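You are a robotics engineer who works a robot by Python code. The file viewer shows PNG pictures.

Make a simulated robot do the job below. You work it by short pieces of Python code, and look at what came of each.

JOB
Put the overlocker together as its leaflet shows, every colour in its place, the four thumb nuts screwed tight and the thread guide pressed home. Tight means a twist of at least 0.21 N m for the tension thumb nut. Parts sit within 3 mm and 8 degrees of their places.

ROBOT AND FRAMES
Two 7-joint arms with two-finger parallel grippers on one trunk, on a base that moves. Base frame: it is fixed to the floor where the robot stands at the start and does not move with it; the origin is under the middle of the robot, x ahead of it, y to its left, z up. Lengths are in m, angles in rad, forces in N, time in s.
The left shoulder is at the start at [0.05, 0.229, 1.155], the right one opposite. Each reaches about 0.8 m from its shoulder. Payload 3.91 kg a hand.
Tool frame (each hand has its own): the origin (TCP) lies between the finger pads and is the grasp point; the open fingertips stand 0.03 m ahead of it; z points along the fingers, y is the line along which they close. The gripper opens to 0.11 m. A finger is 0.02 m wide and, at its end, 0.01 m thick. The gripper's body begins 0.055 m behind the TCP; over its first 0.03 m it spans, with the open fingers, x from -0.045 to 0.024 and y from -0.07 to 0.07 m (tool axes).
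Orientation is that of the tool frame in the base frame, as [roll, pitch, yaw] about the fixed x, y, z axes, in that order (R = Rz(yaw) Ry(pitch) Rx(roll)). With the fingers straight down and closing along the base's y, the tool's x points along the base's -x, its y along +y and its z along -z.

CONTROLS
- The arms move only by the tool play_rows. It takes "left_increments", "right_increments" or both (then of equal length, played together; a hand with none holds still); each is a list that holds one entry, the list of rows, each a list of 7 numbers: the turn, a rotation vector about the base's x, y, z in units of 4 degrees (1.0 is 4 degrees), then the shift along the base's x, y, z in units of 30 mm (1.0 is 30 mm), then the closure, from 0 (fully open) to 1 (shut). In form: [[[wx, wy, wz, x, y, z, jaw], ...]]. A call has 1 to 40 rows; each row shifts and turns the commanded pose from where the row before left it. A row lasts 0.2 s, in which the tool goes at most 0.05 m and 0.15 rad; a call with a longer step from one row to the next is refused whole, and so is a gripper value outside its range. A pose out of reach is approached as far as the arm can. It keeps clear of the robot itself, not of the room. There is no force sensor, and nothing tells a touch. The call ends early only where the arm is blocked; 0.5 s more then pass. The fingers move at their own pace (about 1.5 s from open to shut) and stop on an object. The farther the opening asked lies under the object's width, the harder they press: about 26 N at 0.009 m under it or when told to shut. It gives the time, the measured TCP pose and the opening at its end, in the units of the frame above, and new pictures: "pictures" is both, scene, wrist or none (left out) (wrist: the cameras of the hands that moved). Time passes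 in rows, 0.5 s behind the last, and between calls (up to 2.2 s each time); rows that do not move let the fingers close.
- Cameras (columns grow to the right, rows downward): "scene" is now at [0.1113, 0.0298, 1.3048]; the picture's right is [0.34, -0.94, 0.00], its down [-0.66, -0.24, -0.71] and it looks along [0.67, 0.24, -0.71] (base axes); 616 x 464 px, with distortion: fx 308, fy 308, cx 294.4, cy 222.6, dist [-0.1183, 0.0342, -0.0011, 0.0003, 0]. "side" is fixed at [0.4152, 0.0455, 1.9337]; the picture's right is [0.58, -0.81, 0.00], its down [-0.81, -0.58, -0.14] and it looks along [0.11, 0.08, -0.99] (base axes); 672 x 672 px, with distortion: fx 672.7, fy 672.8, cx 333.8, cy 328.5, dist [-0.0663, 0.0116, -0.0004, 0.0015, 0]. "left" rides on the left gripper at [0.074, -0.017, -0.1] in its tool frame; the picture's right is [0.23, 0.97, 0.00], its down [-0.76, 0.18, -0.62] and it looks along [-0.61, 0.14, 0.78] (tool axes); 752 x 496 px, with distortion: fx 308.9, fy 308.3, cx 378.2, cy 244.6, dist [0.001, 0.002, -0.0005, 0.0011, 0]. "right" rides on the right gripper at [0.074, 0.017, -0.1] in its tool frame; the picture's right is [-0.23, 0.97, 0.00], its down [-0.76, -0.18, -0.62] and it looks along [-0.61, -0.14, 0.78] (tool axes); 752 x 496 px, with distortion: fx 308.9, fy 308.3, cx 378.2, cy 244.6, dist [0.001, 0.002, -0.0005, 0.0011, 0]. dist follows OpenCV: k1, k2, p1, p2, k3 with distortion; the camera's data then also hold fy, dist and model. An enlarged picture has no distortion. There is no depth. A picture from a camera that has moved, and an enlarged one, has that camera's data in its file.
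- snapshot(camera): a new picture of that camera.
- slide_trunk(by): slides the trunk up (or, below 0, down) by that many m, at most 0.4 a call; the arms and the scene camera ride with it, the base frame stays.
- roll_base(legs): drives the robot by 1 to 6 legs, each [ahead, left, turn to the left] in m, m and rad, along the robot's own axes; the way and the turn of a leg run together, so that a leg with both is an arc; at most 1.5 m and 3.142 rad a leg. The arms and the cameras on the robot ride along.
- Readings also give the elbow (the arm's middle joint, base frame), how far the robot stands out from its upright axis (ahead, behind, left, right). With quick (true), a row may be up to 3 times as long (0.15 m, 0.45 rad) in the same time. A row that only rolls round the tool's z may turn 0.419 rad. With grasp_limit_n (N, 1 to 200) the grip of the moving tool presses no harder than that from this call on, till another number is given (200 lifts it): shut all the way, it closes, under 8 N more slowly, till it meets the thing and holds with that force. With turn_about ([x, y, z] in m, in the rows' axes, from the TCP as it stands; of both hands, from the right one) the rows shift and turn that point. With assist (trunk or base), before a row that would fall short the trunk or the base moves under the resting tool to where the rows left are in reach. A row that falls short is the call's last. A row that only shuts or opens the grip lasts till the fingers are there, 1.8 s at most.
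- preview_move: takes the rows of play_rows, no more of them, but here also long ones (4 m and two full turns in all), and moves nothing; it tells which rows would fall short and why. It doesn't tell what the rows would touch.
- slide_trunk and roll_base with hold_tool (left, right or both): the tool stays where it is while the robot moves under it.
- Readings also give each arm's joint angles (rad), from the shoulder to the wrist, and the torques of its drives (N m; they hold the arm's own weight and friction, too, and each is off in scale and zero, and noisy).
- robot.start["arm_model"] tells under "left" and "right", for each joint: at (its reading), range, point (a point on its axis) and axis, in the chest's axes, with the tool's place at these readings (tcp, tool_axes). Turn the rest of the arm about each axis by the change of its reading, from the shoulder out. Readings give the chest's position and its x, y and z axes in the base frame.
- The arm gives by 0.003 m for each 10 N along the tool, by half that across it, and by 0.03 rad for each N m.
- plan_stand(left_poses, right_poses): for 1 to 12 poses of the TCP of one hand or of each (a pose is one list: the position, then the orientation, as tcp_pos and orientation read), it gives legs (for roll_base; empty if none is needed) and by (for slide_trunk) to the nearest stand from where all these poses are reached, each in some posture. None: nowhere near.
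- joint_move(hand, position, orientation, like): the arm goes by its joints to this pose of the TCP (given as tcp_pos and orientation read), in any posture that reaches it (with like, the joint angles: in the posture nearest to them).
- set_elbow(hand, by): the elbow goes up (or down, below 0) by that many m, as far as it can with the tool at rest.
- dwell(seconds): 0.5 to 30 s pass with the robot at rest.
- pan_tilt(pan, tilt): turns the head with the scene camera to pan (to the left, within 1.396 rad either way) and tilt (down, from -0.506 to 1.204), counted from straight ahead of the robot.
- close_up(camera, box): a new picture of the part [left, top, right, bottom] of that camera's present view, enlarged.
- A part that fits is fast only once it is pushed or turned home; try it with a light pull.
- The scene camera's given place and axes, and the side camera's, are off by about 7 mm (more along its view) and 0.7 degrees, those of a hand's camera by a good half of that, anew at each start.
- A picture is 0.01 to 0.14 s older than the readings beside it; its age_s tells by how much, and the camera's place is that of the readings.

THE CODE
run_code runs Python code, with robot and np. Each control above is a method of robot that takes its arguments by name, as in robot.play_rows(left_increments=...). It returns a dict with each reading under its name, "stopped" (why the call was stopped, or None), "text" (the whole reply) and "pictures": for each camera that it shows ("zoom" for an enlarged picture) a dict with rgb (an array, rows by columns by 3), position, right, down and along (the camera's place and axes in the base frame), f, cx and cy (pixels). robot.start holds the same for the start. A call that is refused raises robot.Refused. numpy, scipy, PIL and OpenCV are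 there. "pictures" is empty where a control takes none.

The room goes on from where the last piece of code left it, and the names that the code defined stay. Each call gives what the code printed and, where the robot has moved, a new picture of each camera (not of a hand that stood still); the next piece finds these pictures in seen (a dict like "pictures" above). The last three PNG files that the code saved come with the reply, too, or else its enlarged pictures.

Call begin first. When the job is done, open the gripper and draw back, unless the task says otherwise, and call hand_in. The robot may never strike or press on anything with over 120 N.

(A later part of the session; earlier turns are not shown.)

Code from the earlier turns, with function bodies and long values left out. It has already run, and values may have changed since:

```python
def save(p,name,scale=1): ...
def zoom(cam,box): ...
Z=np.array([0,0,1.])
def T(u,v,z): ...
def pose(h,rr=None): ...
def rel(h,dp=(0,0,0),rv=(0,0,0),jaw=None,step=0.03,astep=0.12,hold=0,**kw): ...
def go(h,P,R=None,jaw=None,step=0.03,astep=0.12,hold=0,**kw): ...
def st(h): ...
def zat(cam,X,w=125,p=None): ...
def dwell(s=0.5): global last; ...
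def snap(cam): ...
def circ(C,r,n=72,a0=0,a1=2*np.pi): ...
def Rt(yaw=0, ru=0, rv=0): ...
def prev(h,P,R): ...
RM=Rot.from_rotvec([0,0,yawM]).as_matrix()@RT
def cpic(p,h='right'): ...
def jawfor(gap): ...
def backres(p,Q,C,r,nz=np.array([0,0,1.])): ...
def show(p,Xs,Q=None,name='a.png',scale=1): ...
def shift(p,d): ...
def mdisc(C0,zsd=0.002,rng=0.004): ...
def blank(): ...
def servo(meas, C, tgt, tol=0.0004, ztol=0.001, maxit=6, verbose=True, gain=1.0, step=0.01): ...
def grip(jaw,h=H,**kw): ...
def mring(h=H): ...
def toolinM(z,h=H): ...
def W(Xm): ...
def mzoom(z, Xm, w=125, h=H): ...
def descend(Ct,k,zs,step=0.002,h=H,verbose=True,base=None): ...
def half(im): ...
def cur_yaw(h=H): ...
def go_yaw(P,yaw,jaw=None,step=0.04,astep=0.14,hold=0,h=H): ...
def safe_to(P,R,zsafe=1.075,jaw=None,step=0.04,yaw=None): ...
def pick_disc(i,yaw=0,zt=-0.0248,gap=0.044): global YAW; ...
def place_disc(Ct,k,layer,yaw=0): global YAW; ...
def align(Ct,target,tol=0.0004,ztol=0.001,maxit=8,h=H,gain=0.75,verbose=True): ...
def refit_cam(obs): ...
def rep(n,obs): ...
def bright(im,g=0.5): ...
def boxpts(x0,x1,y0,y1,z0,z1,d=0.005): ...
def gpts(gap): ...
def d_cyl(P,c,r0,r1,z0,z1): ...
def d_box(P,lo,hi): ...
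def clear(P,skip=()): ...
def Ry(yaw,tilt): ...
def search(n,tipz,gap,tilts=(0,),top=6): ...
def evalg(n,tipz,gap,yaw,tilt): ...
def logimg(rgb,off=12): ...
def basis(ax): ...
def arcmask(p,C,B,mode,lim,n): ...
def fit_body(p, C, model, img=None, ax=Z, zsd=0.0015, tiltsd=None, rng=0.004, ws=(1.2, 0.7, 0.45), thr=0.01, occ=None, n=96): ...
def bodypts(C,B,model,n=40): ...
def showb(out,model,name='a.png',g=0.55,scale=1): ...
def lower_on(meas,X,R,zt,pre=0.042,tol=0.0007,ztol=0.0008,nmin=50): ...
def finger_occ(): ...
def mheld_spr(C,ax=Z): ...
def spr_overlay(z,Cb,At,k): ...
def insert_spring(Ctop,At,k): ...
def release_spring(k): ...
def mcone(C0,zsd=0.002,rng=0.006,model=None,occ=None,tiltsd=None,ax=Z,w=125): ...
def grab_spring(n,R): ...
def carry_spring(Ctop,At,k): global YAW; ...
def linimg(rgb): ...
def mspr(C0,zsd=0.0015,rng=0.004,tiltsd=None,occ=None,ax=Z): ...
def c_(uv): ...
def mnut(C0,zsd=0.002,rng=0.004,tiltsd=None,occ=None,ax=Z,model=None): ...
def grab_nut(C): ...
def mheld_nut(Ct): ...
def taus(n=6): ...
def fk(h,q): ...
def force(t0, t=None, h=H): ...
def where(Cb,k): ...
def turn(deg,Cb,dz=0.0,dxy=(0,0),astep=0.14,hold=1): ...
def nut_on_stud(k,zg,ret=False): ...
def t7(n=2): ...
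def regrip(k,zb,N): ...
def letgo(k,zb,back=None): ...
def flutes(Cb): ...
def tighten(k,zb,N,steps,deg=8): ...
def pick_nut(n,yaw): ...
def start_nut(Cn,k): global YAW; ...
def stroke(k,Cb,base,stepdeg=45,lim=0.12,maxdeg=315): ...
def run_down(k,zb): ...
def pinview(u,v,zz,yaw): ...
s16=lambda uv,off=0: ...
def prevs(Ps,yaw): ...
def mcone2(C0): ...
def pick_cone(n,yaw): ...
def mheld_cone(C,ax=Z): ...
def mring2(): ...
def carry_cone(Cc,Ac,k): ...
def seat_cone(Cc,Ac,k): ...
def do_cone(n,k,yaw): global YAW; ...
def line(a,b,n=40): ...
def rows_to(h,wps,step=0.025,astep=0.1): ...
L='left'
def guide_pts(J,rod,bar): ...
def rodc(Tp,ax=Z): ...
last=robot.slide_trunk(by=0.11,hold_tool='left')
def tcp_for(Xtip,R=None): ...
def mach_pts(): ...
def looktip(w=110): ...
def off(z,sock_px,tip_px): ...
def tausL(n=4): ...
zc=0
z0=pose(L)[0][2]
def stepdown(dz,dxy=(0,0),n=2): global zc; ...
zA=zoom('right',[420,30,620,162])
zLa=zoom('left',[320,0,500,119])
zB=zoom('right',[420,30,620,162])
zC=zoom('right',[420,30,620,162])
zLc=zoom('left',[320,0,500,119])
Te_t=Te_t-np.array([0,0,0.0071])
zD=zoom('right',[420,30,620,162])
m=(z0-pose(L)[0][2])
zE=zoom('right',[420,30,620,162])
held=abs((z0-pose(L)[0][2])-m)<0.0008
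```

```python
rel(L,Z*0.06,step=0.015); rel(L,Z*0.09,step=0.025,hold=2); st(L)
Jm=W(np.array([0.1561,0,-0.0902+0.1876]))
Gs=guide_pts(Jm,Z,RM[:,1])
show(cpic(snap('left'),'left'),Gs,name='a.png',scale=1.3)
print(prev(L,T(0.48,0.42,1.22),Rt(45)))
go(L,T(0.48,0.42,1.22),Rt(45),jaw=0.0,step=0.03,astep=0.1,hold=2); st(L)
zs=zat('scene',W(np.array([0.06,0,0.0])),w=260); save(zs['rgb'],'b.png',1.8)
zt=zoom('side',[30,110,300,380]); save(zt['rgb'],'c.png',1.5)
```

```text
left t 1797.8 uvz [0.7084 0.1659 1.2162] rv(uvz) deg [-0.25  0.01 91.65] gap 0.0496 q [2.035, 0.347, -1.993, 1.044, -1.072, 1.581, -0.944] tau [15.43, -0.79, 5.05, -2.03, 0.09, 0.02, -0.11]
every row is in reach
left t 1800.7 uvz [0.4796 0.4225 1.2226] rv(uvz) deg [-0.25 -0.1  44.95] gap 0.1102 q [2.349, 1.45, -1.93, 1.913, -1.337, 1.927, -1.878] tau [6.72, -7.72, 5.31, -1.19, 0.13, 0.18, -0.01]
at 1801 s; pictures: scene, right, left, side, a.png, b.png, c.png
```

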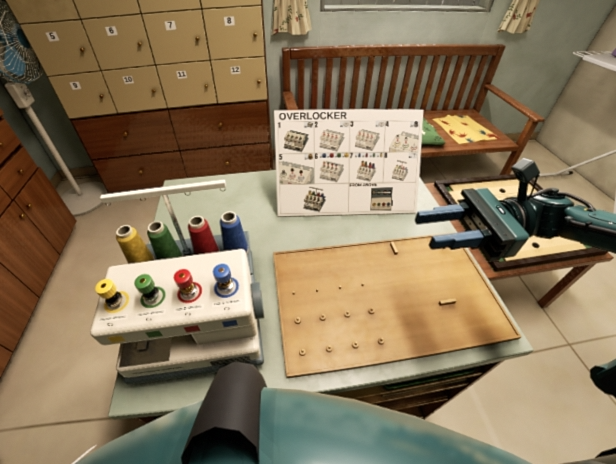

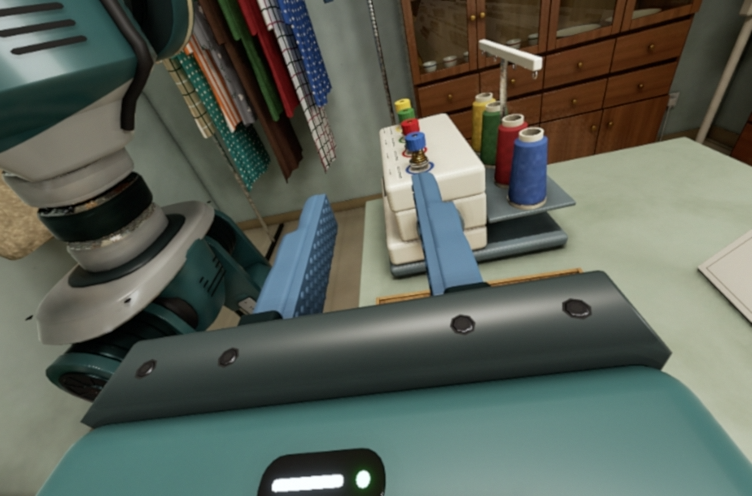

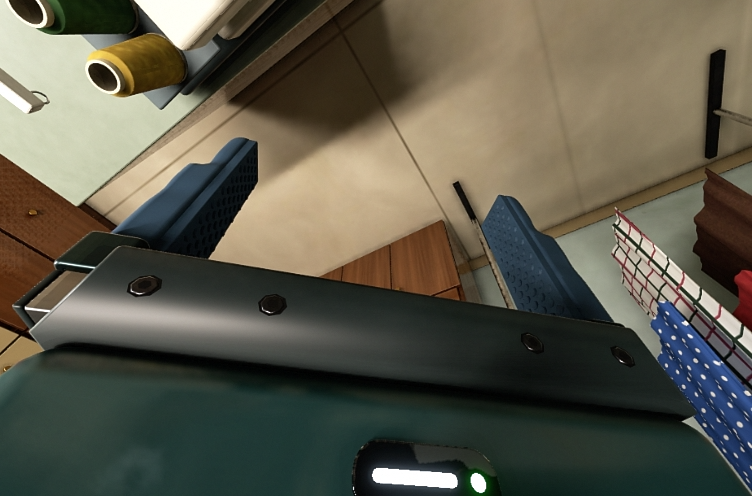

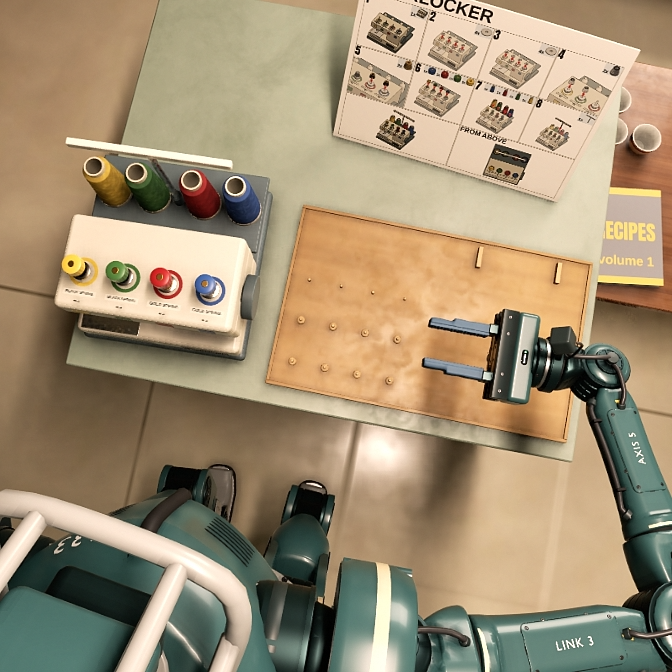

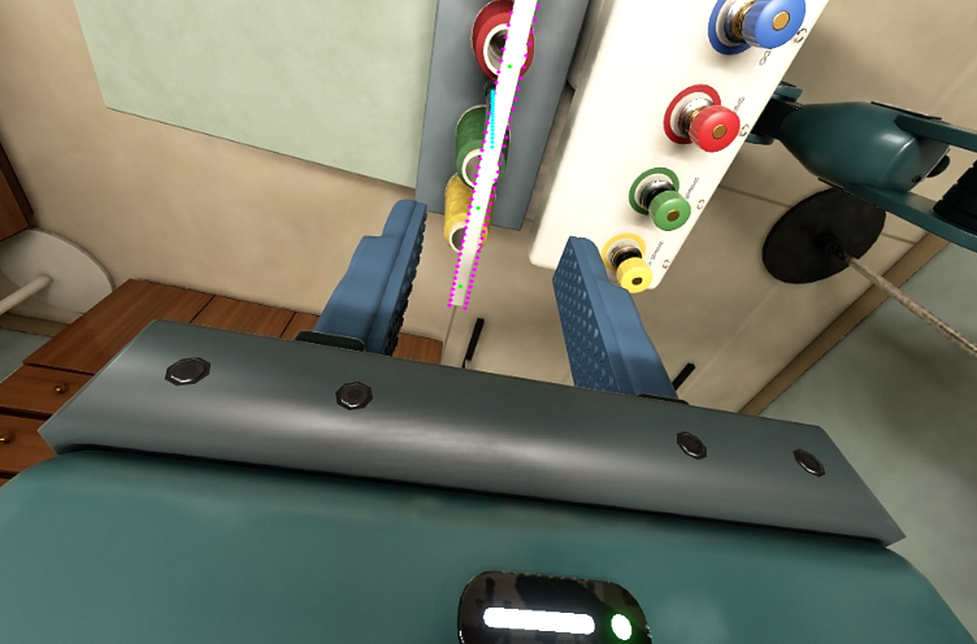

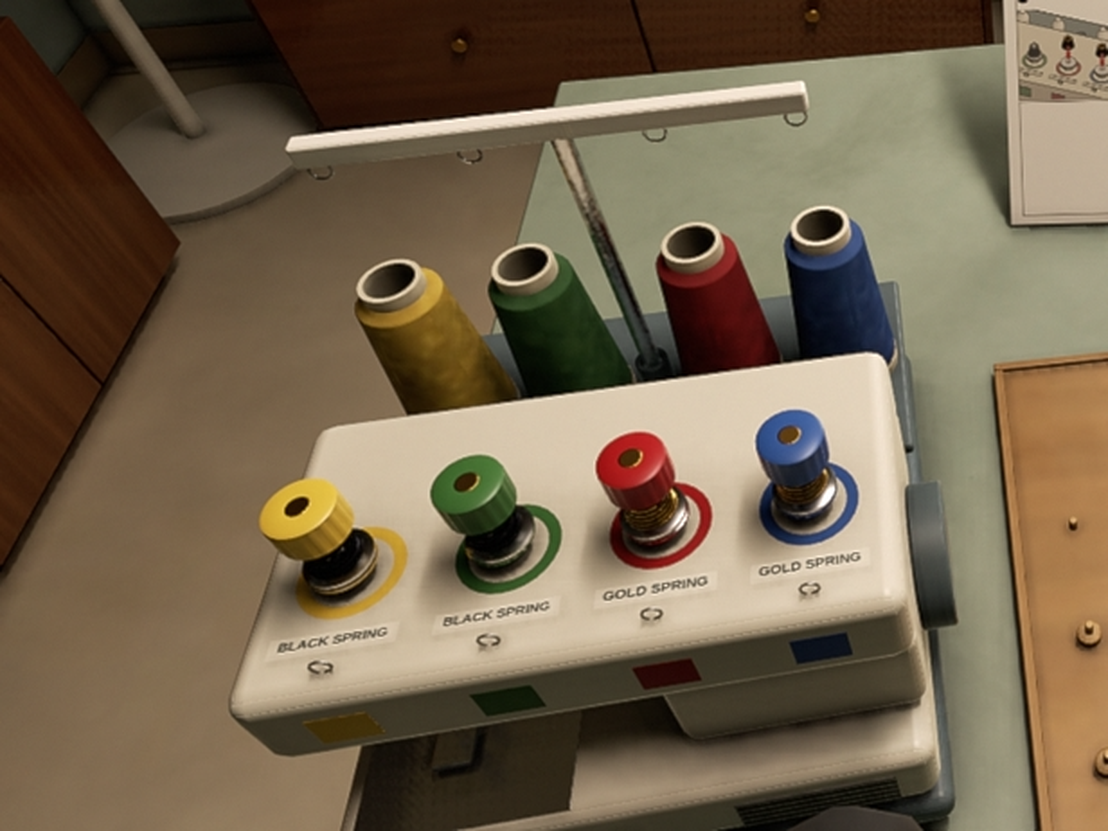

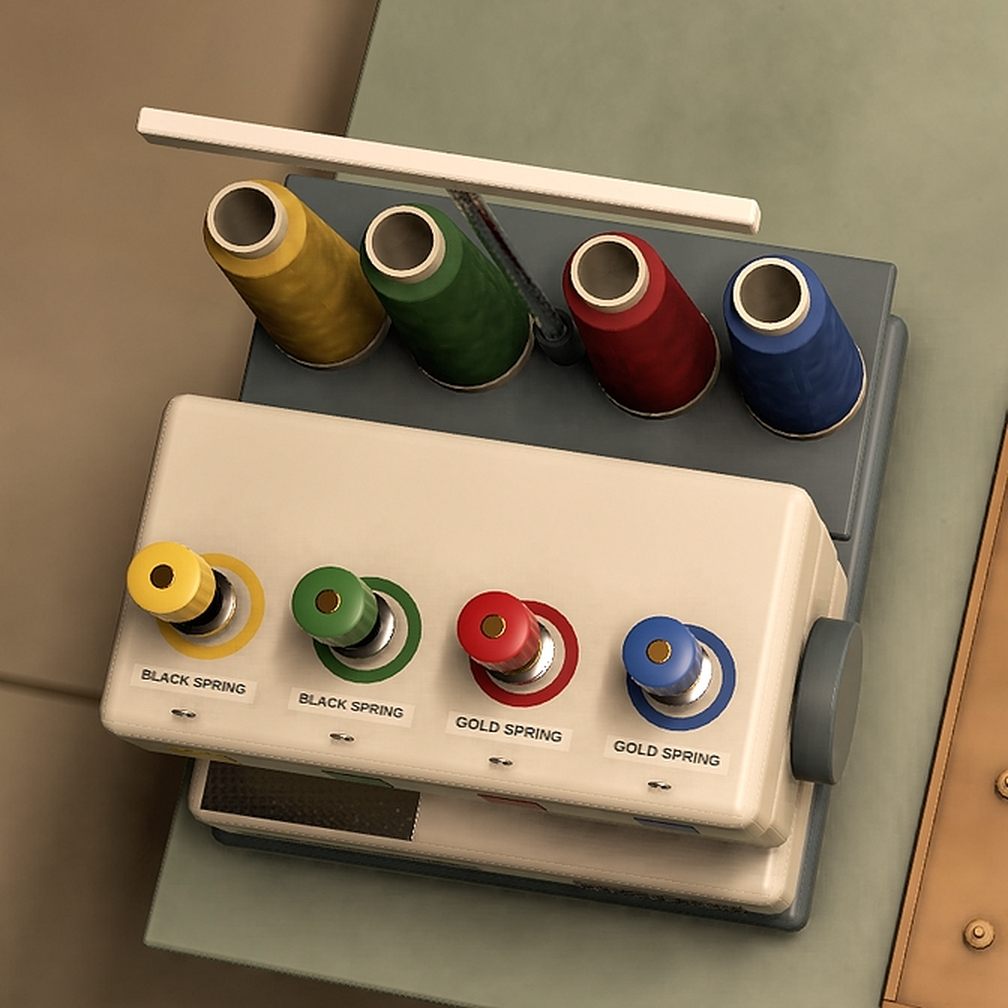

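```python
rel('right',T(-0.03,-0.04,0.02),jaw=0.0,step=0.02,hold=6); st('right')
dwell(2.0)
z1=zoom('scene',[80,250,250,335]); save(z1['rgb'],'a.png',1.8)
z2=zoom('scene',[272,105,428,222]); save(z2['rgb'],'b.png',2)
pr=cpic(snap('right'),'right'); z3=cpic(zat('right',W(np.array([0.075,0,0.02])),w=240,p=pr),'right')
tops=np.concatenate([circ(W(np.array([0,y,0.050])),0.0135,24) for y in(-0.096,-0.032,0.032,0.096)])
show(z3,Gs+[tops],name='c.png',scale=1.5)
```

```text
right t 1802.6 uvz [ 0.4891 -0.3122  1.119 ] rv(uvz) deg [ 69.35  69.18 -69.4 ] gap 0.1099 q [0.803, 1.513, -1.246, 1.689, -0.014, 1.384, -2.014] tau [6.71, 6.18, 4.99, 1.25, 1.2, 0.27, -0.19]
at 1805 s; pictures: scene, right, side, a.png, b.png, c.png
```

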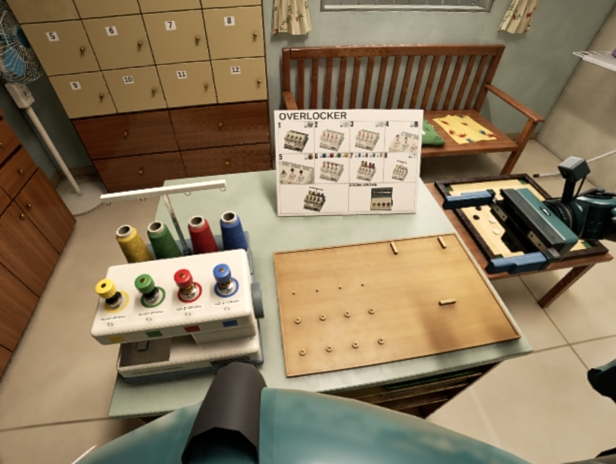

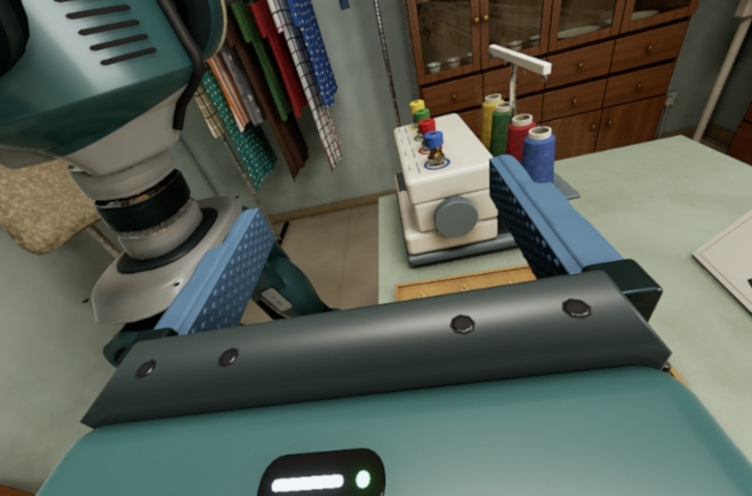

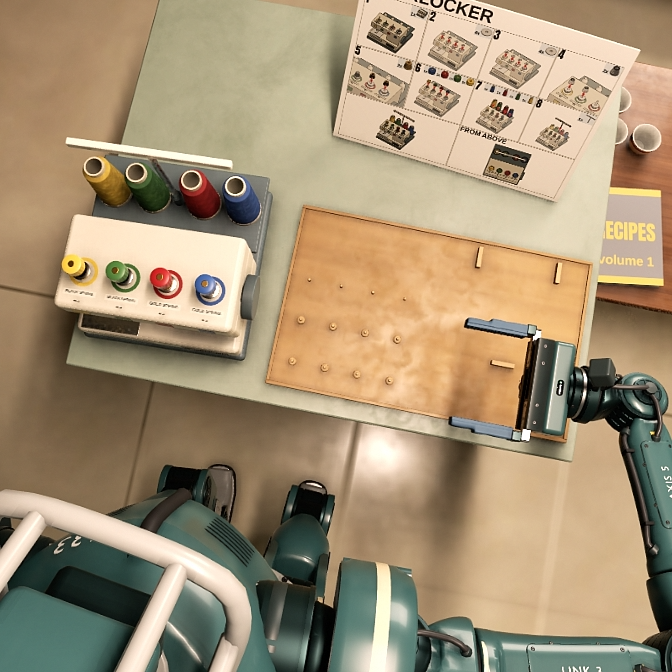

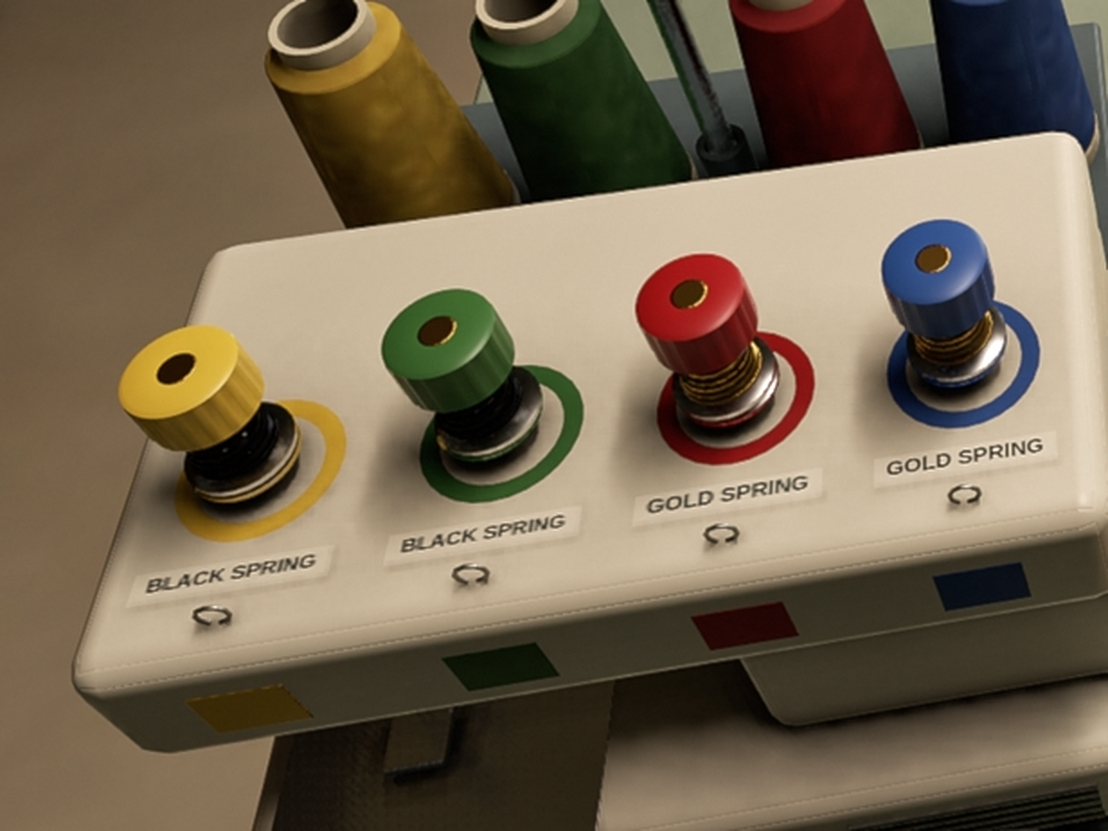

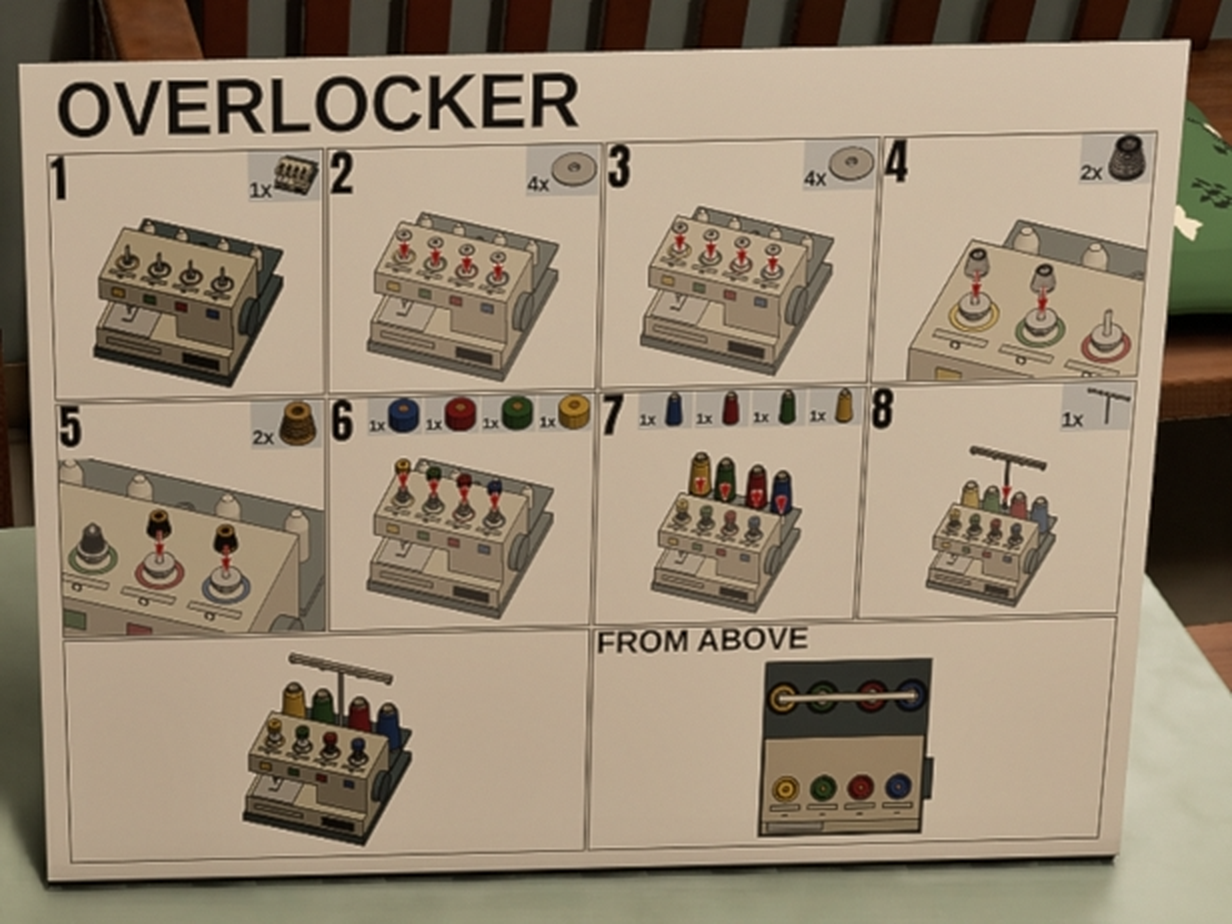

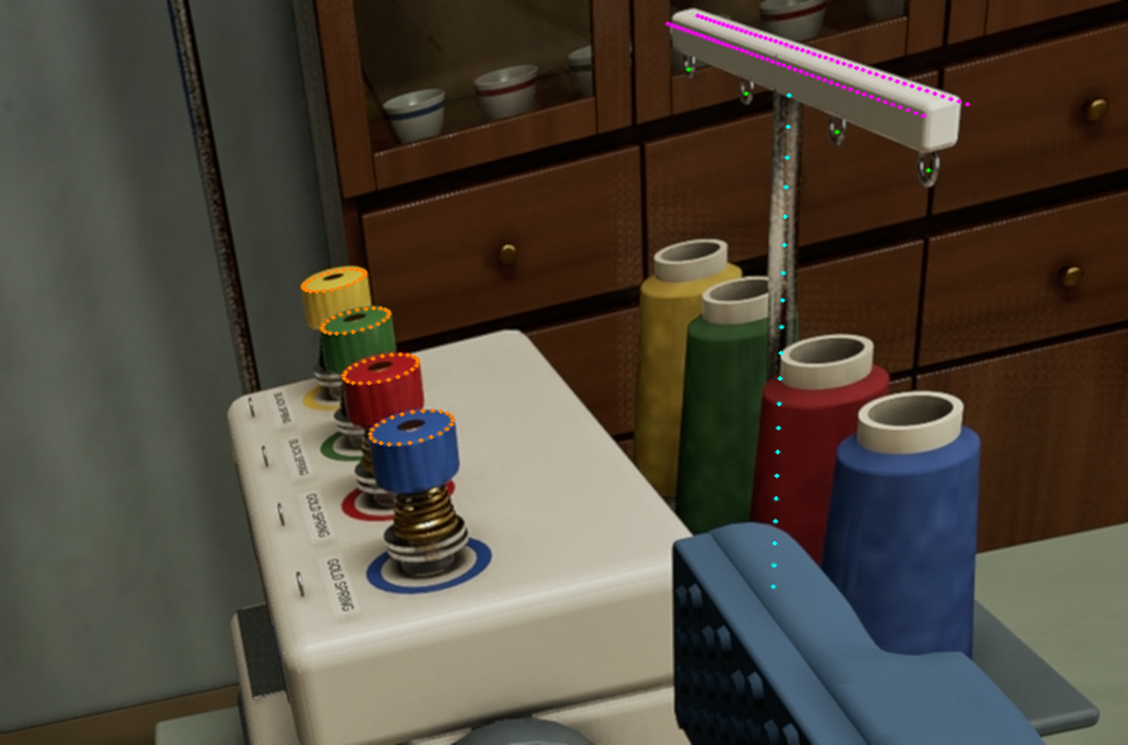

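Request:
hand_in()

```text
Handed in.
```

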